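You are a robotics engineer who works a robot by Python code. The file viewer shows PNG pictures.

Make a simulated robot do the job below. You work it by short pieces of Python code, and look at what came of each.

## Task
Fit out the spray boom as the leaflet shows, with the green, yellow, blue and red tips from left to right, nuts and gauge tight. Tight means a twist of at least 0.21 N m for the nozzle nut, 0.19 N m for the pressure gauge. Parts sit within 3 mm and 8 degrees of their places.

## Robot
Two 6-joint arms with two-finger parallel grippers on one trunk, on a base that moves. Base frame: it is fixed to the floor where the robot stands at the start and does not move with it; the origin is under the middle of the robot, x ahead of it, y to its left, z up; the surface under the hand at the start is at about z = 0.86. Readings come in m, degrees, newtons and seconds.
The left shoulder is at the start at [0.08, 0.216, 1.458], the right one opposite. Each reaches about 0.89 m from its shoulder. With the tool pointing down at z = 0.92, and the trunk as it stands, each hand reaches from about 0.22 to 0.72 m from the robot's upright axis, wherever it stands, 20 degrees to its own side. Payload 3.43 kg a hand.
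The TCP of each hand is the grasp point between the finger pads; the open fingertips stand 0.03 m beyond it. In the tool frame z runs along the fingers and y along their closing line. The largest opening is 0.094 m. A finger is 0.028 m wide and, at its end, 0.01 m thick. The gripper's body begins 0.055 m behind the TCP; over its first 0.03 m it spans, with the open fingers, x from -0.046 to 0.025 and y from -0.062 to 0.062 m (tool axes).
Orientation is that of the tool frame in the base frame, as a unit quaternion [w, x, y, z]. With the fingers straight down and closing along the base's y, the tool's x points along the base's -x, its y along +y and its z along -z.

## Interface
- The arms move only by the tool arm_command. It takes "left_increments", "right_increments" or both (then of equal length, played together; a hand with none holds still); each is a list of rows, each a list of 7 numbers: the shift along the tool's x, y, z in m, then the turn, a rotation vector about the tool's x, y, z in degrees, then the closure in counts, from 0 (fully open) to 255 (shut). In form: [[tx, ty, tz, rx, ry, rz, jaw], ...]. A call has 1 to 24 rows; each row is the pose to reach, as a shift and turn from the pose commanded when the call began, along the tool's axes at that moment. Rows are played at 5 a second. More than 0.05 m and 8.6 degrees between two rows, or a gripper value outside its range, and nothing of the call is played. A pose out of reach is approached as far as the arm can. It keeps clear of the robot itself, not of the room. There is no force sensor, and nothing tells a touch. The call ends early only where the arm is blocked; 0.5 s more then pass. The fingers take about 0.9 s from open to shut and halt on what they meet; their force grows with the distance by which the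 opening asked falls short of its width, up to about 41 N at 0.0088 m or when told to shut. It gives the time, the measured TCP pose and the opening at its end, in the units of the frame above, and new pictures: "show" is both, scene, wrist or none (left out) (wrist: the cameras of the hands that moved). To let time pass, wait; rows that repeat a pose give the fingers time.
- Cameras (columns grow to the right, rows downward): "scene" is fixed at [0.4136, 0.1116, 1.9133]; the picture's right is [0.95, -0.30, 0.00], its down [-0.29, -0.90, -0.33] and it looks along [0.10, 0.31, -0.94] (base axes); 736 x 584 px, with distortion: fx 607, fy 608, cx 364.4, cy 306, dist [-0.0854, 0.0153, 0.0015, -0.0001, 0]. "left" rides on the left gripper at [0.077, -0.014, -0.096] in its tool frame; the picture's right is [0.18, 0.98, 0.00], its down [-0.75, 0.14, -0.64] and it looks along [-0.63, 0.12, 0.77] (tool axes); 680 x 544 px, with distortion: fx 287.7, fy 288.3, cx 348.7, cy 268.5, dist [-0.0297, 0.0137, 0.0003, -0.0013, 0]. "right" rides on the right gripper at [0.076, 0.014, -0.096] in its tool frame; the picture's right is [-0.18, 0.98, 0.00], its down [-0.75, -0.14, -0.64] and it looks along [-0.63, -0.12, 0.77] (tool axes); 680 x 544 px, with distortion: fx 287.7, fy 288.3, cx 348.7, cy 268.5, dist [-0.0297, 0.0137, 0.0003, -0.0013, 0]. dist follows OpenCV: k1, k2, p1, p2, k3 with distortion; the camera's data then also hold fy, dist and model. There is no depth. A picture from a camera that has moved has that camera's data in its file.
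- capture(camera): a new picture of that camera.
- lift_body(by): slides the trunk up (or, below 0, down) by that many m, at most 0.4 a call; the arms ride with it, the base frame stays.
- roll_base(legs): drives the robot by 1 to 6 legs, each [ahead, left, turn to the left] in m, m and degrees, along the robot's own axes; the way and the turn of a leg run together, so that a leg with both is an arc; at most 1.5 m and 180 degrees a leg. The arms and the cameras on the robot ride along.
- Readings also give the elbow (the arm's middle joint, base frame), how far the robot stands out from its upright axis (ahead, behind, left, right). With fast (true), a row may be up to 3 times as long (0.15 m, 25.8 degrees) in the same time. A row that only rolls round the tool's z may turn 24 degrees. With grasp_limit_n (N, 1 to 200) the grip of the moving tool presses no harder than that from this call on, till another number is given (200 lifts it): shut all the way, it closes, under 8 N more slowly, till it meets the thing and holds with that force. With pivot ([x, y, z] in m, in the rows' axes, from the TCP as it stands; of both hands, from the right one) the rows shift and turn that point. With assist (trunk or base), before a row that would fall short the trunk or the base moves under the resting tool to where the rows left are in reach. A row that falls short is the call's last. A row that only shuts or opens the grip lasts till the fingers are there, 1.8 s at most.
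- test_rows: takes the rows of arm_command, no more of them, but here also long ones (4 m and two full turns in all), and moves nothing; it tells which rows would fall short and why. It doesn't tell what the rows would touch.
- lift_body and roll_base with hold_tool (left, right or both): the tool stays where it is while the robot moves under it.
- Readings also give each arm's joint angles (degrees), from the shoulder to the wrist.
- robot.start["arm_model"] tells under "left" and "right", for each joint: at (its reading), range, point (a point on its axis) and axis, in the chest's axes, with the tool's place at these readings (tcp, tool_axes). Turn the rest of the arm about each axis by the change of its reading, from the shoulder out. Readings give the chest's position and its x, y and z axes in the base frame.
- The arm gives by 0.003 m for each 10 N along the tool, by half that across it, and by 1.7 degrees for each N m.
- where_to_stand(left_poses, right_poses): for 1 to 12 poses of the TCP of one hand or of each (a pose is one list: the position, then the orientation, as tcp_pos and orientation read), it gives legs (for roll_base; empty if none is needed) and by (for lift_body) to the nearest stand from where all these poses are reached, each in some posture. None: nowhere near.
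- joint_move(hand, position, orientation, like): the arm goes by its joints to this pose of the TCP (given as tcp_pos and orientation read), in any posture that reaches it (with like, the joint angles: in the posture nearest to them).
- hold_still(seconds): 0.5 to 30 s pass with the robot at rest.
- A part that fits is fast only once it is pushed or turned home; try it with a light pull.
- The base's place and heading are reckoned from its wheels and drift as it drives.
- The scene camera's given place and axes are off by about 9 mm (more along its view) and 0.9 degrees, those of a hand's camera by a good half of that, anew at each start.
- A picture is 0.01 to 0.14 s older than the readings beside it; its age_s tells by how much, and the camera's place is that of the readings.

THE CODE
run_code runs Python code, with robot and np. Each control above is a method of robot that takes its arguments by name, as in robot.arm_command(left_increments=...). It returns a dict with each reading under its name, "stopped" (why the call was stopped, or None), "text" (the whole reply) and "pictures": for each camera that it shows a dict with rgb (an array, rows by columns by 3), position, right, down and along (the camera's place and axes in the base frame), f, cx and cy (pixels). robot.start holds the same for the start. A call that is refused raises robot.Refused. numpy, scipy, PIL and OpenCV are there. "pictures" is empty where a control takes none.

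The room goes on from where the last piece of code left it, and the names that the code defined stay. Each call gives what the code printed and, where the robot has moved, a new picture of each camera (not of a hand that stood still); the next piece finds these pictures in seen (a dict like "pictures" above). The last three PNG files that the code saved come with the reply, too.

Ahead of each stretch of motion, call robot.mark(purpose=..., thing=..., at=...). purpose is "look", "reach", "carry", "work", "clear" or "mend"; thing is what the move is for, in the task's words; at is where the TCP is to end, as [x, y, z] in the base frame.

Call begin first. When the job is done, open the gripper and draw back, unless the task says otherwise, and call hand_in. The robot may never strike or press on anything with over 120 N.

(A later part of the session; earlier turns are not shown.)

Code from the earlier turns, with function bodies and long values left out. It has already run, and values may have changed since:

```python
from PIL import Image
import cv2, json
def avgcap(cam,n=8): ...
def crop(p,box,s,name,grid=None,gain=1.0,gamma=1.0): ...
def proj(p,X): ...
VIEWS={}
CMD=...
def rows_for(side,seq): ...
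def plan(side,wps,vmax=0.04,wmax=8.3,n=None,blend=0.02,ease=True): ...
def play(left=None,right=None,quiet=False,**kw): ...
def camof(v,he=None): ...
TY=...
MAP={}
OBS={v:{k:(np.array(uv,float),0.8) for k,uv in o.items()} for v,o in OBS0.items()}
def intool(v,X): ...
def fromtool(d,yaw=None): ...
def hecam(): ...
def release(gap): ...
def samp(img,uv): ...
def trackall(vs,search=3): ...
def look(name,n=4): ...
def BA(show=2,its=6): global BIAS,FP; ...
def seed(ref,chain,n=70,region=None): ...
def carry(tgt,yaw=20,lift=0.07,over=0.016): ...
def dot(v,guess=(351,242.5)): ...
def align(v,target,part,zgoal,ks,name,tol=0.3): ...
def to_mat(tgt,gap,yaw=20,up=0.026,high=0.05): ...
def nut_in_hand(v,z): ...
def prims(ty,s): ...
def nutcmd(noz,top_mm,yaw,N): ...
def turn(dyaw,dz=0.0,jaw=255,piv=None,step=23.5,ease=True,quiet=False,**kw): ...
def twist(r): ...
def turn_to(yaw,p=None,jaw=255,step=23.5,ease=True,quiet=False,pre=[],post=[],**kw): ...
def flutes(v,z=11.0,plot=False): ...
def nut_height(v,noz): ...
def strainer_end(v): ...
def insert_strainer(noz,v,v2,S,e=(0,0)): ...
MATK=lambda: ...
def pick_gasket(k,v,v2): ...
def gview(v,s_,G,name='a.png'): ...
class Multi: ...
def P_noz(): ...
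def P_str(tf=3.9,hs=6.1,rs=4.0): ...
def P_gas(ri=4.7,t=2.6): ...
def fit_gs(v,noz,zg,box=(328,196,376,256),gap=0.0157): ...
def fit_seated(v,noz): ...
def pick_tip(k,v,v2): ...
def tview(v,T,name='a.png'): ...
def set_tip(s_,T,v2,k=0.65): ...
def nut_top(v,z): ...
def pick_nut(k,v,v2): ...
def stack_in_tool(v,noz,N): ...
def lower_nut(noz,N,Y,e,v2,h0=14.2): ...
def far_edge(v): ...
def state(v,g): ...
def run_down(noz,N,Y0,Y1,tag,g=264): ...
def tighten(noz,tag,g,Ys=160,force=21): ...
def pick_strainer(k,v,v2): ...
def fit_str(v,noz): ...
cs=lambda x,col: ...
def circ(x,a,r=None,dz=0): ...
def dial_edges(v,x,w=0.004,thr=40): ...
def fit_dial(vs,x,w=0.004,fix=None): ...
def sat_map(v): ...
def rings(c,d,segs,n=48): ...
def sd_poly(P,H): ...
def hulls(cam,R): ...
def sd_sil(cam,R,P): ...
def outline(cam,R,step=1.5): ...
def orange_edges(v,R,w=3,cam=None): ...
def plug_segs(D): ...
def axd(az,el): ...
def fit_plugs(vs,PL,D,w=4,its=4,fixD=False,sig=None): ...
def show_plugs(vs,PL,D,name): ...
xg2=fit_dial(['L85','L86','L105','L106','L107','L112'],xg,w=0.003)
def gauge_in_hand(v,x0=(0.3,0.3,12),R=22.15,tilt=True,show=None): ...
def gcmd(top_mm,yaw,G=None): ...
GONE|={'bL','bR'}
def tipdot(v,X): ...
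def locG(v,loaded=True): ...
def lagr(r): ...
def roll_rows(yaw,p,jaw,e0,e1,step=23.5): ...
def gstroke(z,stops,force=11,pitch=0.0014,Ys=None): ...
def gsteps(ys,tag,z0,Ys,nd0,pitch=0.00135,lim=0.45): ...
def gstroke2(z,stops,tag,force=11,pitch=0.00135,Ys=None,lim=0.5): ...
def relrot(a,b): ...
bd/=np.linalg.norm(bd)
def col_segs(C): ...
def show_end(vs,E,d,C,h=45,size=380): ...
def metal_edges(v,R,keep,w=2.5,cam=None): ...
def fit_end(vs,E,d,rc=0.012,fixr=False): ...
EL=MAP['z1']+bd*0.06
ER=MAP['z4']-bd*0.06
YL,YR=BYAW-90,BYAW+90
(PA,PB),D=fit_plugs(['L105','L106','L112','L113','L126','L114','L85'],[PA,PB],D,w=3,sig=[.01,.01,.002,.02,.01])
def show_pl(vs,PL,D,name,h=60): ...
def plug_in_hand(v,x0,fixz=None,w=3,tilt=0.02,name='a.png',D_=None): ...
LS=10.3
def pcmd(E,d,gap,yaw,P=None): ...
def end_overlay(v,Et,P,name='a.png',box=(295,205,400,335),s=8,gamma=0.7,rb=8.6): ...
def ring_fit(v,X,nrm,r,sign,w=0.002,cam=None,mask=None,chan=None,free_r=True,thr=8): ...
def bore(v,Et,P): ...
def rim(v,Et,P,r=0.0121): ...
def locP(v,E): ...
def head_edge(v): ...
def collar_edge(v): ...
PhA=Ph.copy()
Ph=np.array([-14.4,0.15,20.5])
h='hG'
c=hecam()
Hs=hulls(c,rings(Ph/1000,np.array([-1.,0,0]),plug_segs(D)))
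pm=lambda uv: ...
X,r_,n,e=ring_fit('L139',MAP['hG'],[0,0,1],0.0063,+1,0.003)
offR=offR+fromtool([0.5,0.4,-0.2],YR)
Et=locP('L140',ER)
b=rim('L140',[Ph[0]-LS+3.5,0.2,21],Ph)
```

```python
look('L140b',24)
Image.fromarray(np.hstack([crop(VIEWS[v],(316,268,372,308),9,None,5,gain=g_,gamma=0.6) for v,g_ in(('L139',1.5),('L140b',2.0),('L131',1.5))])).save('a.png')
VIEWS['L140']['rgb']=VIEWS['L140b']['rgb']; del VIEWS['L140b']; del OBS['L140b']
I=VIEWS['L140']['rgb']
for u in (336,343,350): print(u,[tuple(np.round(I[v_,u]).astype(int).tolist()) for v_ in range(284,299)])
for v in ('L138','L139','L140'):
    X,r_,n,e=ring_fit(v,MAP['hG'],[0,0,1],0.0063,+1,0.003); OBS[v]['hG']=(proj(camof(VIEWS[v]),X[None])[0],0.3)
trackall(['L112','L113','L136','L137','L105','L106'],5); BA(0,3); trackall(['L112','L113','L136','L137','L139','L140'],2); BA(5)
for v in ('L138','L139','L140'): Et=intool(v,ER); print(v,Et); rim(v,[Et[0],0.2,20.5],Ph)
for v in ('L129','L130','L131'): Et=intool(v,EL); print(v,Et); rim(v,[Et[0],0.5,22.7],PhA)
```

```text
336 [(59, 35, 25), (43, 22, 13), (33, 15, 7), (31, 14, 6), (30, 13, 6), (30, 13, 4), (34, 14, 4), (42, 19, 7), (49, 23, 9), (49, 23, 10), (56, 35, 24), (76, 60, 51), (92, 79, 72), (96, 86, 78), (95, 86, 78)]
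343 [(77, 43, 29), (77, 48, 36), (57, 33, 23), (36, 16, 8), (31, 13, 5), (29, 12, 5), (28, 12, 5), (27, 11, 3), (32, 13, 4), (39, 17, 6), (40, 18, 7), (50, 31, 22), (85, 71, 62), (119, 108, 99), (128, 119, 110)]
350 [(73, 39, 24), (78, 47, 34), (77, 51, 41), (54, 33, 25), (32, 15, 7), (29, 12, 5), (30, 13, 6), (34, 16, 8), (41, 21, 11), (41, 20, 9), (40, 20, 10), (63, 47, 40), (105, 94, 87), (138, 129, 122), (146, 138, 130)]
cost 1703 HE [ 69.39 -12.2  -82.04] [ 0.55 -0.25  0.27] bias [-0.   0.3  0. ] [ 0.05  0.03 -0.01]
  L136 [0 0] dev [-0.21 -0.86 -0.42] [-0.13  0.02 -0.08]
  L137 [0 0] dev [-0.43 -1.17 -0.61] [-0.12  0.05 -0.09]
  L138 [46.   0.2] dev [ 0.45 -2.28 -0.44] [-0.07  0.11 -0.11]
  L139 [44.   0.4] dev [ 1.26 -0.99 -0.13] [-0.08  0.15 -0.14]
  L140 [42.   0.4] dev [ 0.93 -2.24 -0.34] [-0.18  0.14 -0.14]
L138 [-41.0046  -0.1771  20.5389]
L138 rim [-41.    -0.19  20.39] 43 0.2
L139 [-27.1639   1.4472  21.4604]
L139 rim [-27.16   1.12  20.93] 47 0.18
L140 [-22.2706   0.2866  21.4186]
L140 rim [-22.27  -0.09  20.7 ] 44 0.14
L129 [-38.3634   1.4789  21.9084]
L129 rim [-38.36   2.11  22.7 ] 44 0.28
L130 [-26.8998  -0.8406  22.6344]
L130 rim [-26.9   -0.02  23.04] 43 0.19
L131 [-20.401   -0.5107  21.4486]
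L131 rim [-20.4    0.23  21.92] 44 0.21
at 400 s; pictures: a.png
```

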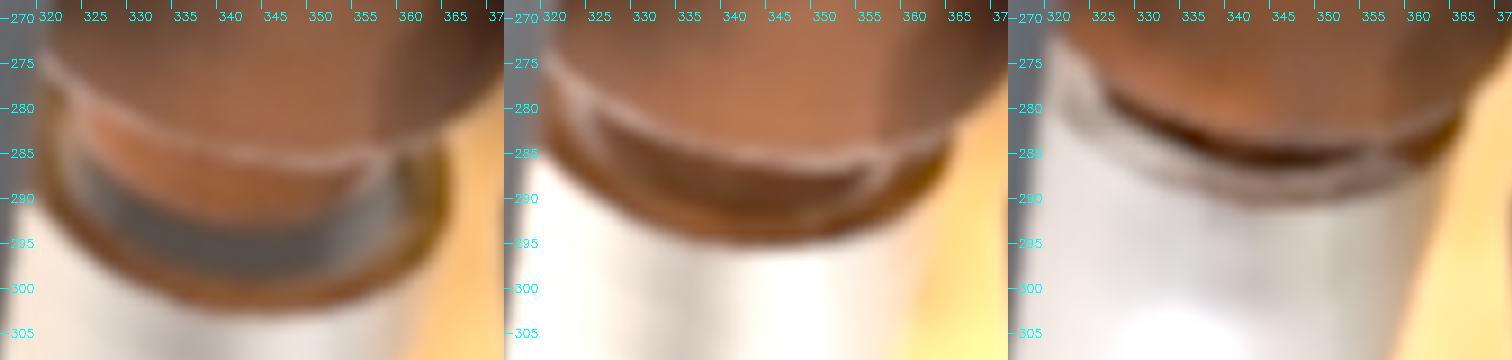

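```python
r=play([(pcmd(ER,-bd,g_,YR)+offR,YR,255) for g_ in (-5.8,-8)]); look('L141',8)
Et=locP('L141',ER); print(head_edge('L141'))
crop(VIEWS['L141'],(305,210,390,355),6,'a.png',10,gamma=0.7);
```

```text
t=400.6 cmd=[0.7285 0.2125 0.9309] yaw=110.1 meas-cmd mm=[ 0.4 -0.3 -0.9] rot=[-0.19  0.13 -0.19] gap=0.0269 q=[-11.0, 39.5, 0.0, 47.0, 0.1, -86.6, 120.9] chest=1.4466
cost 1712 HE [ 69.39 -12.21 -82.08] [ 0.55 -0.25  0.27] bias [-0.   0.3  0. ] [ 0.05  0.03 -0.01]
  L141 [38.   0.4] dev [ 0.64 -0.46 -0.67] [-0.19  0.14 -0.08]
dev in tool [ 0.66 -0.44  0.67] [-0.19  0.13  0.08] reading [ 0.39 -0.44  0.85] end in tool [-16.     0.59  21.1 ]
[220.1 286.2]
at 401 s; pictures: scene, left, a.png
```

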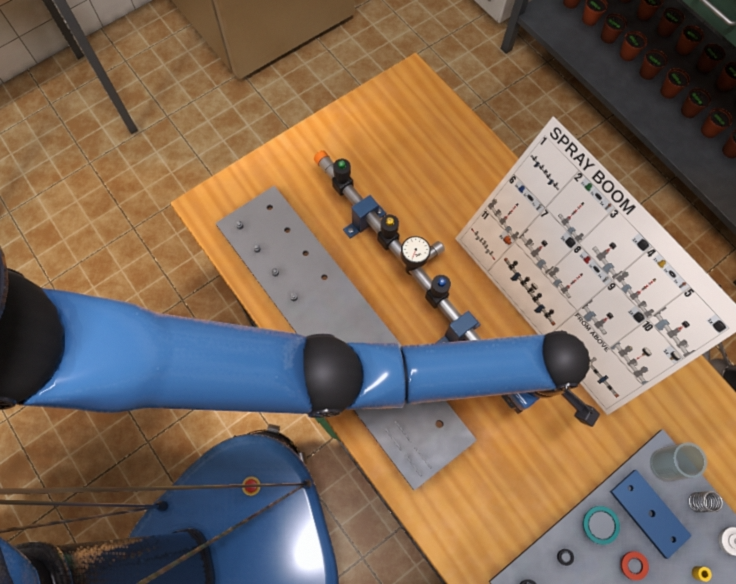

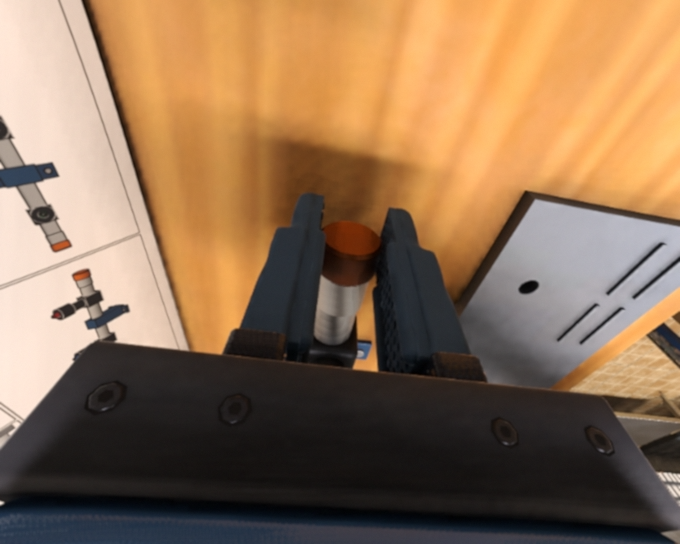

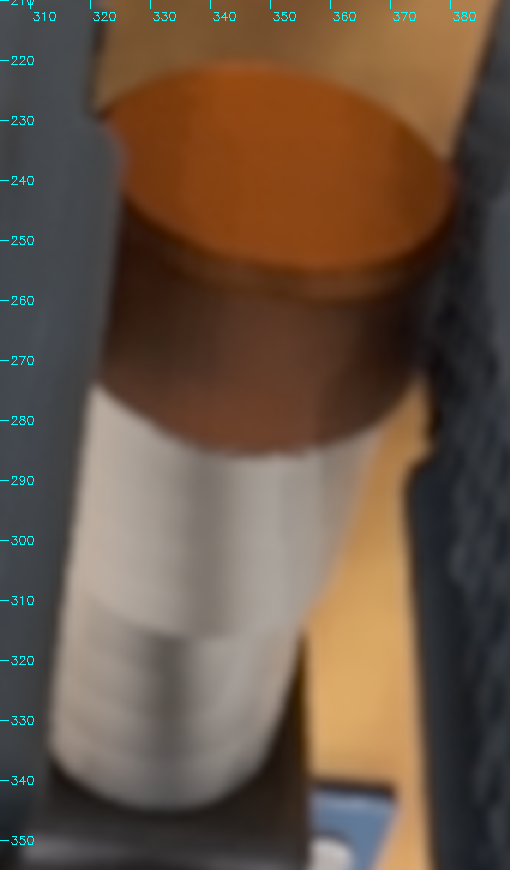

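```python
r=play([(pcmd(ER,-bd,g_,YR)+offR,YR,255) for g_ in (-10,-11.8,-13)]); look('L142',8)
Et=locP('L142',ER); print(head_edge('L142'))
Image.fromarray(np.hstack([crop(VIEWS[v],(305,210,390,355),6,None,10,gamma=0.7) for v in('L133','L141','L142')])).save('a.png')
```

```text
t=401.3 cmd=[0.7268 0.2172 0.9309] yaw=110.1 meas-cmd mm=[ 0.6 -3.7 -1.3] rot=[-0.03  0.16 -0.35] gap=0.0269 q=[-10.7, 38.9, 0.0, 48.1, 0.2, -87.0, 120.3] chest=1.4482
cost 1729 HE [ 69.39 -12.2  -82.11] [ 0.55 -0.25  0.27] bias [-0.   0.3  0. ] [ 0.05  0.03 -0.01]
  L142 [37.   0.4] dev [ 1.56 -3.58 -1.08] [-0.21  0.1  -0.43]
dev in tool [ 3.9  -0.23  1.08] [-0.17  0.17  0.43] reading [ 3.69 -0.35  0.83] end in tool [-14.26   0.47  20.68]
[220.05 285.35]
at 401 s; pictures: scene, a.png
```

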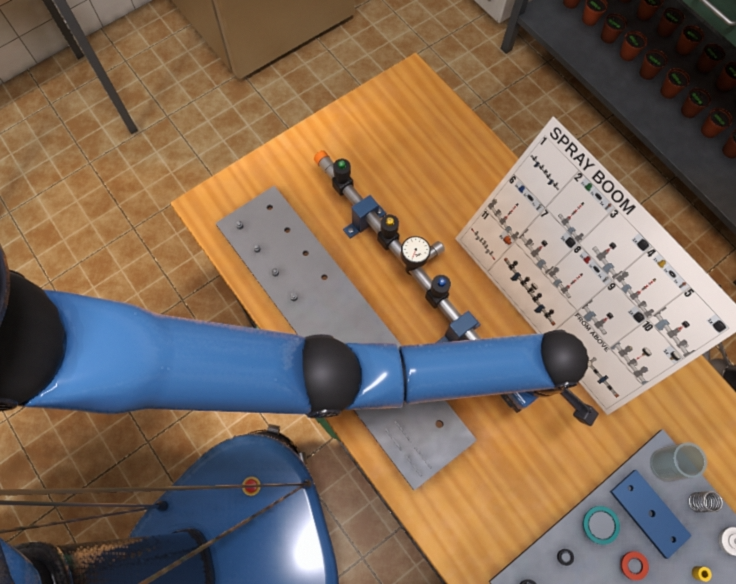

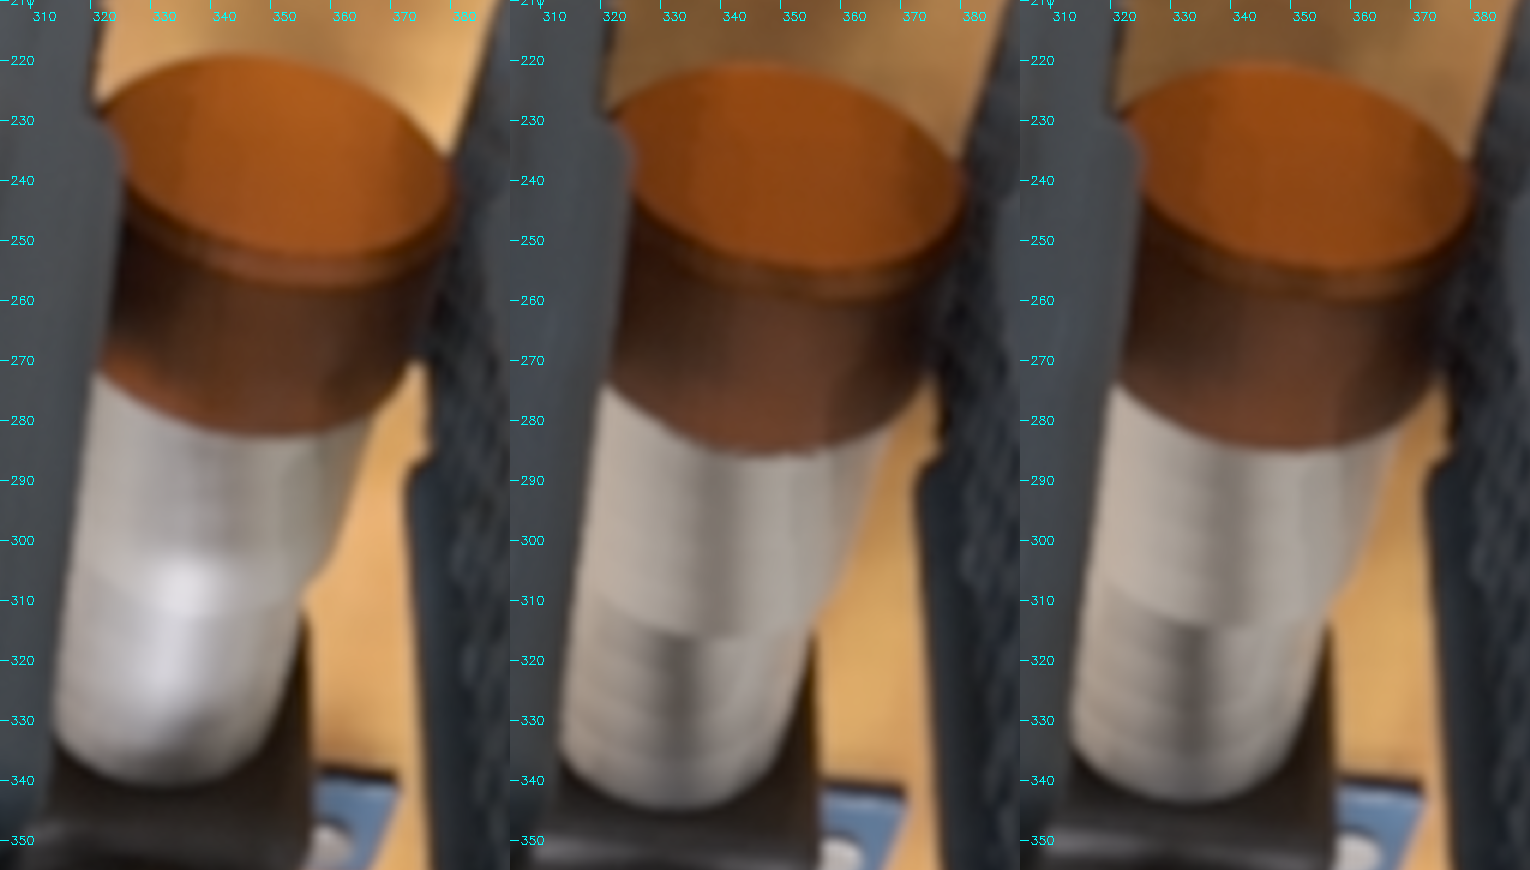

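```python
r=play([(pcmd(ER,-bd,g_,YR)+offR,YR,255) for g_ in (-10.6,-8.4)]); look('L143',8)
Et=locP('L143',ER)
def block_edge(v):
    I=VIEWS[v]['rgb'].astype(np.float32); t=np.arange(338,350,0.05); s=np.mean([samp(I,np.c_[np.full(len(t),333+k),t]).mean(1) for k in(-2,-1,0,1,2)],0); g=-np.gradient(cv2.GaussianBlur(s[None].astype(np.float32),(0,0),10)[0]); return round(t[g[20:-20].argmax()+20],2)
for v in ('L133','L134','L141','L142','L143'): print(v,head_edge(v),block_edge(v))
```

```text
t=402.0 cmd=[0.7284 0.2129 0.9309] yaw=110.1 meas-cmd mm=[-0.9  0.6 -1.3] rot=[ 0.07  0.09 -0.35] gap=0.0269 q=[-10.9, 39.2, 0.0, 47.4, 0.1, -86.8, 120.5] chest=1.4481
cost 1744 HE [ 69.4  -12.2  -82.12] [ 0.55 -0.25  0.27] bias [-0.   0.3  0. ] [ 0.05  0.03 -0.01]
  L143 [38.   0.4] dev [ 0.01  0.65 -1.08] [-0.13  0.14 -0.38]
dev in tool [-0.61 -0.23  1.08] [-0.18  0.08  0.38] reading [-0.89 -0.38  0.83] end in tool [-14.32   0.47  20.7 ]
L133 [218.95 283.05] 340.55
L134 [218.95 283.05] 340.45
L141 [220.1 286.2] 344.45
L142 [220.05 285.35] 343.25
L143 [220.1  285.35] 343.1
at 402 s; pictures: scene
```

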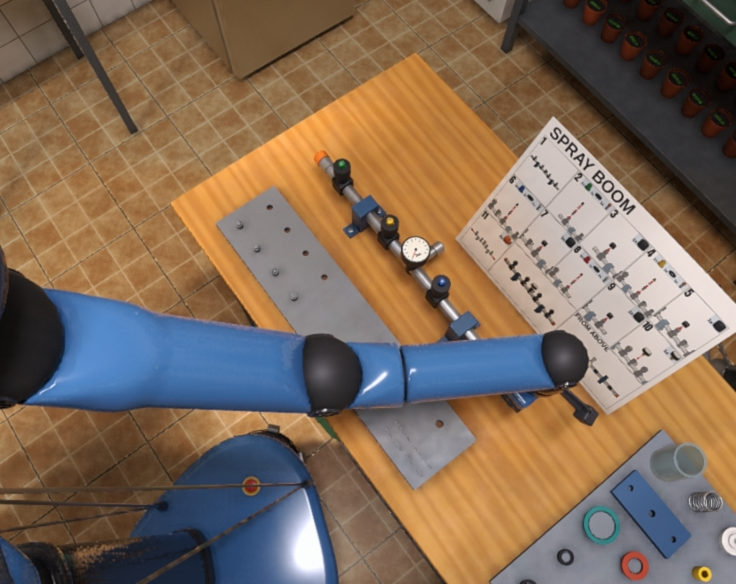

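```python
p0=CMD['left']['p'].copy(); a=p0+[0,0,0.04]; end=np.array([0.575,0.135,0.995])
robot.mark(purpose='clear',thing='end plug',at=list(end))
release(0.046); look('L144',6)
s=plan('left',[(a,None,None),(end,None,0)],vmax=0.04,blend=0.02)
t=robot.test_rows(left_increments=rows_for('left',s))['text']; print(t[:200]); assert 'every row' in t
r=play(s); look('L145',6)
S4=avgcap('scene',12); crop(S4,(290,130,540,410),4.5,'a.png',None,gamma=0.8)
Image.fromarray(np.hstack([crop(VIEWS[v],(290,200,410,355),5,None,10,gamma=0.7) for v in('L135','L144')])).save('b.png')
```

```text
every row is in reach
t=404.8 cmd=[0.575 0.135 0.995] yaw=110.1 meas-cmd mm=[ 1.1 -0.1 -2.4] rot=[ 0.06 -0.32  0.07] gap=0.0937 q=[-24.5, 17.0, 0.0, 95.3, -0.2, -112.2, 134.5] chest=1.4472
at 405 s; pictures: scene, left, a.png, b.png
```

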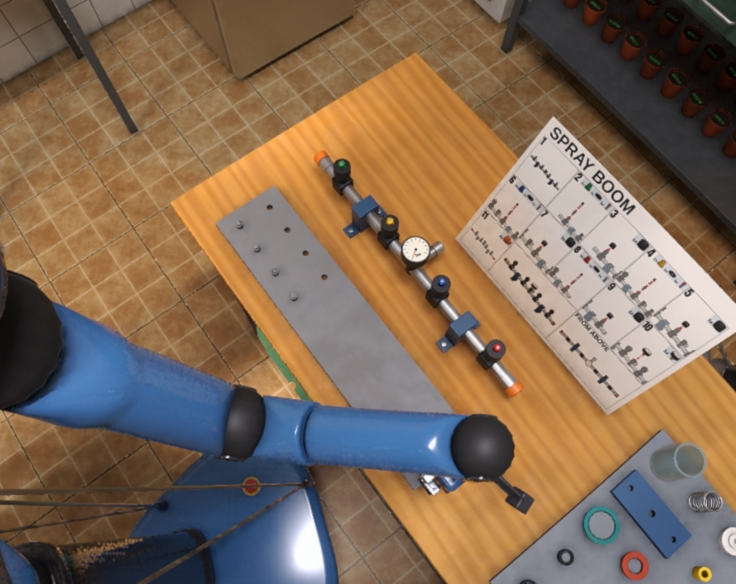

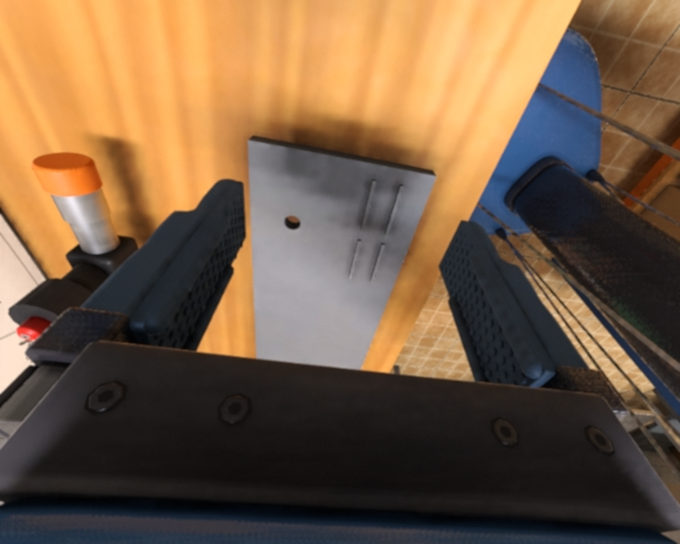

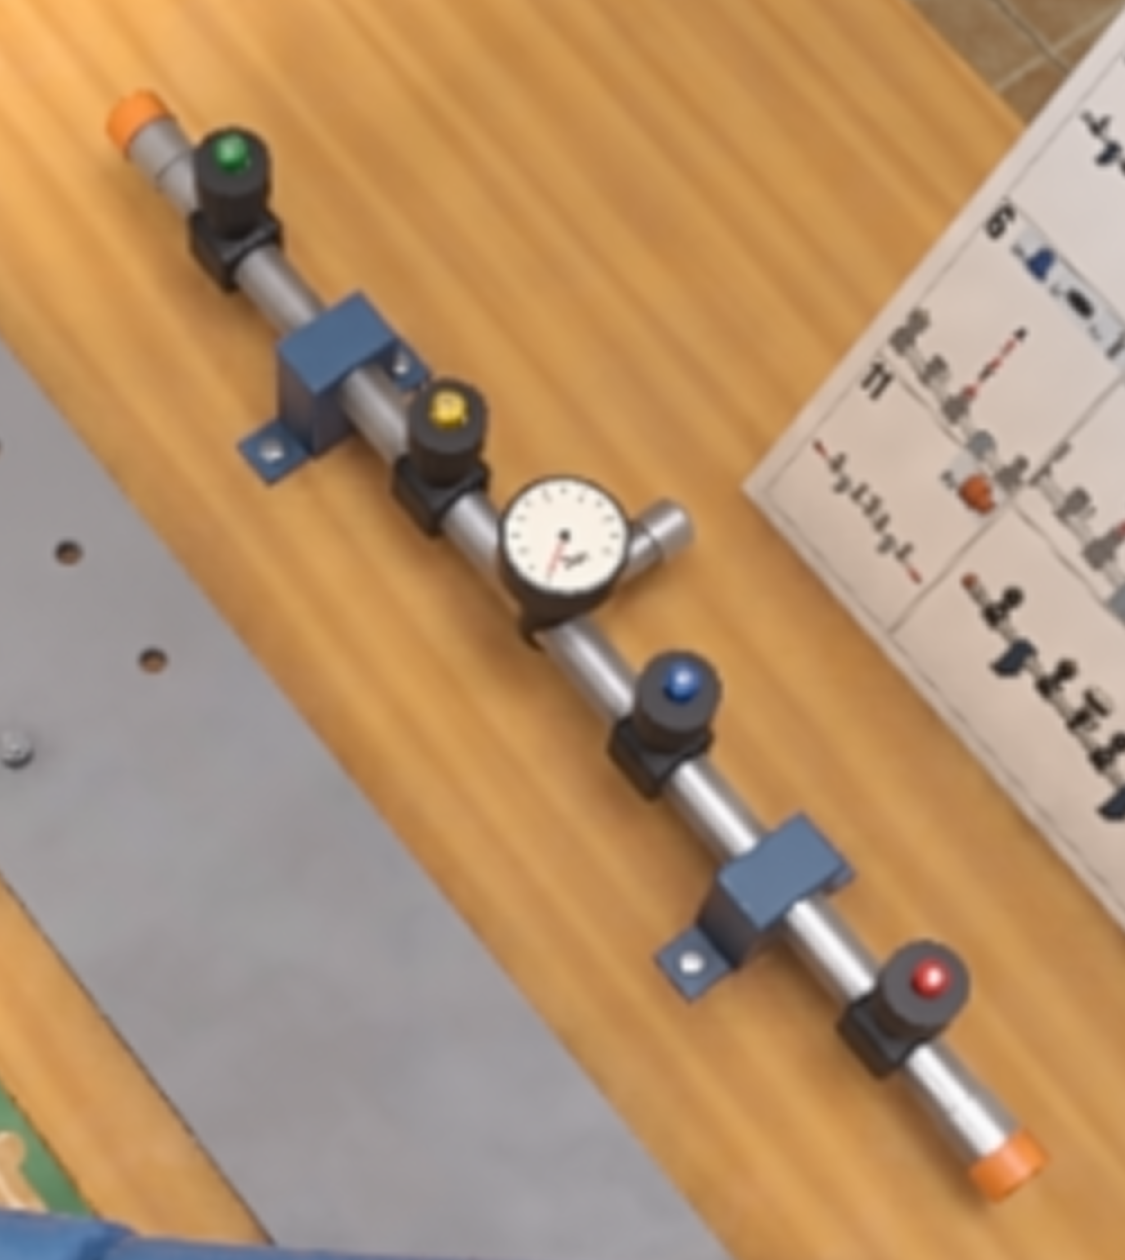

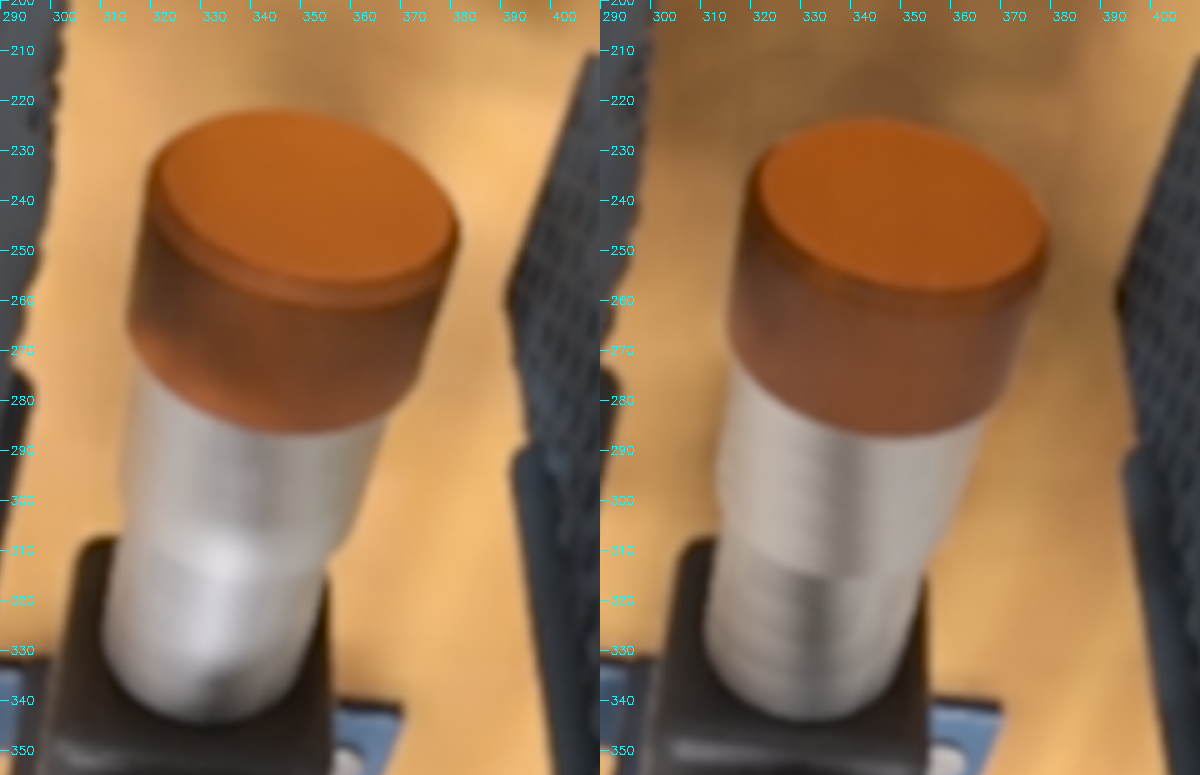

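```python
fin={}
for k,v in VIEWS.items():
    if k.startswith('L') and 'cmd' in v and 0.029<v['gap']<0.05 and 0.97<v['cmd']['p'][2]<0.99:
        n=min(['z1','z2','z3','z4'],key=lambda q:np.linalg.norm(MAP[q][:2]-v['cmd']['p'][:2]))
        if np.linalg.norm(MAP[n][:2]-v['cmd']['p'][:2])<0.005: fin.setdefault(n,[]).append(k)
print({n:v[-4:] for n,v in fin.items()})
Image.fromarray(np.hstack([crop(VIEWS[fin[n][-1]],(308,165,395,295),4.3,None,10,gamma=0.42) for n in ('z1','z2','z3','z4')])).save('a.png')
s0=robot.start['pictures']['scene']['rgb']; Image.fromarray(np.hstack([s0,np.clip(S4['rgb'],0,255).astype(np.uint8)])).save('b.png')
```

```text
{'z1': ['L38_3', 'L39', 'L40_0', 'L41'], 'z2': ['L64a', 'L64b', 'L65', 'L66'], 'z3': ['L87c', 'L88a', 'L88b', 'L88c'], 'z4': ['L110a', 'L110b', 'L110c', 'L111']}
at 405 s; pictures: a.png, b.png
```

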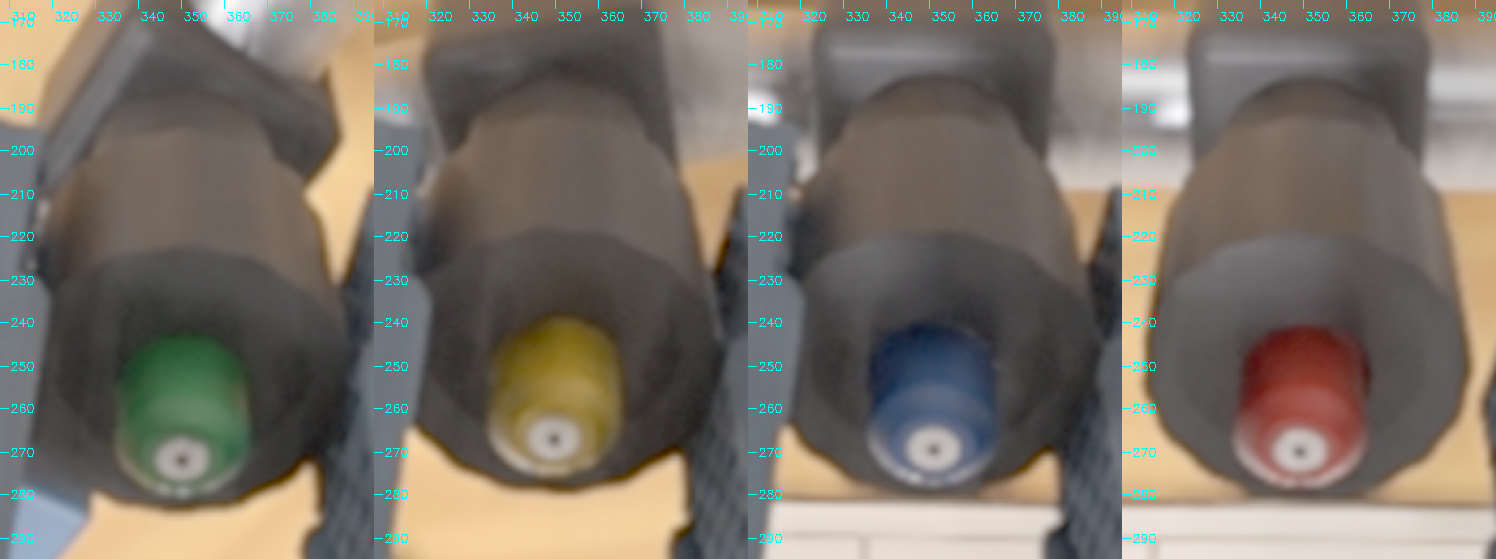

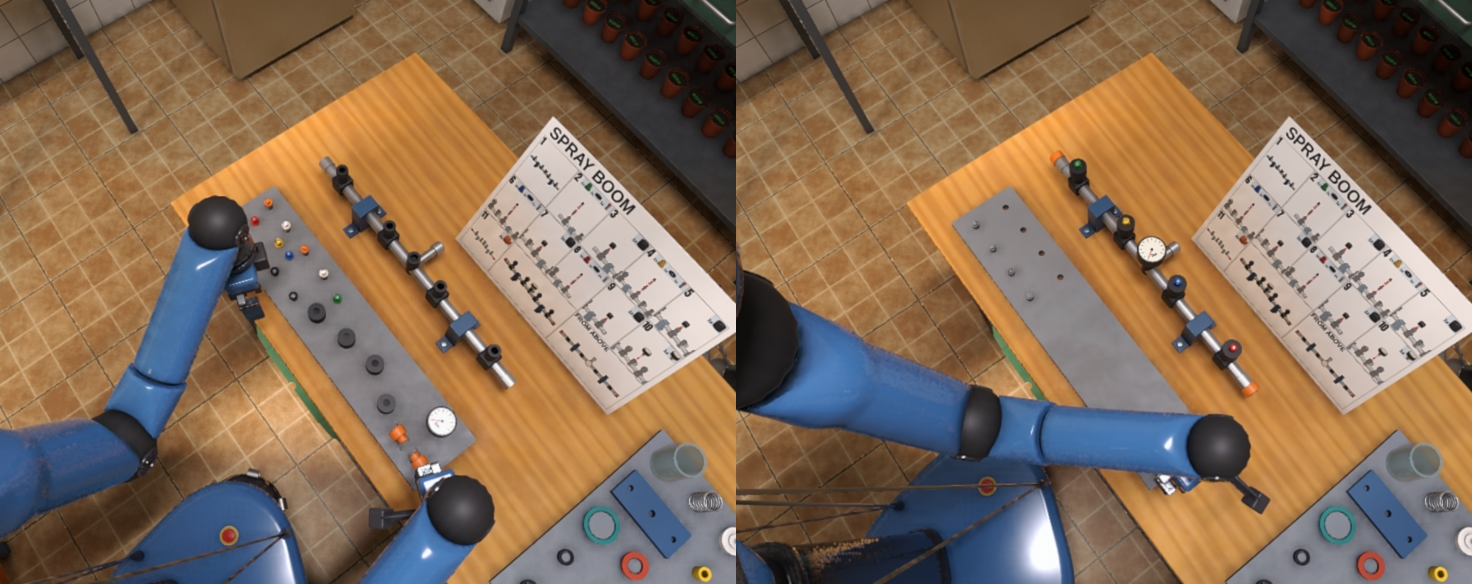

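Request:
hand_in()

```text
Handed in.
```

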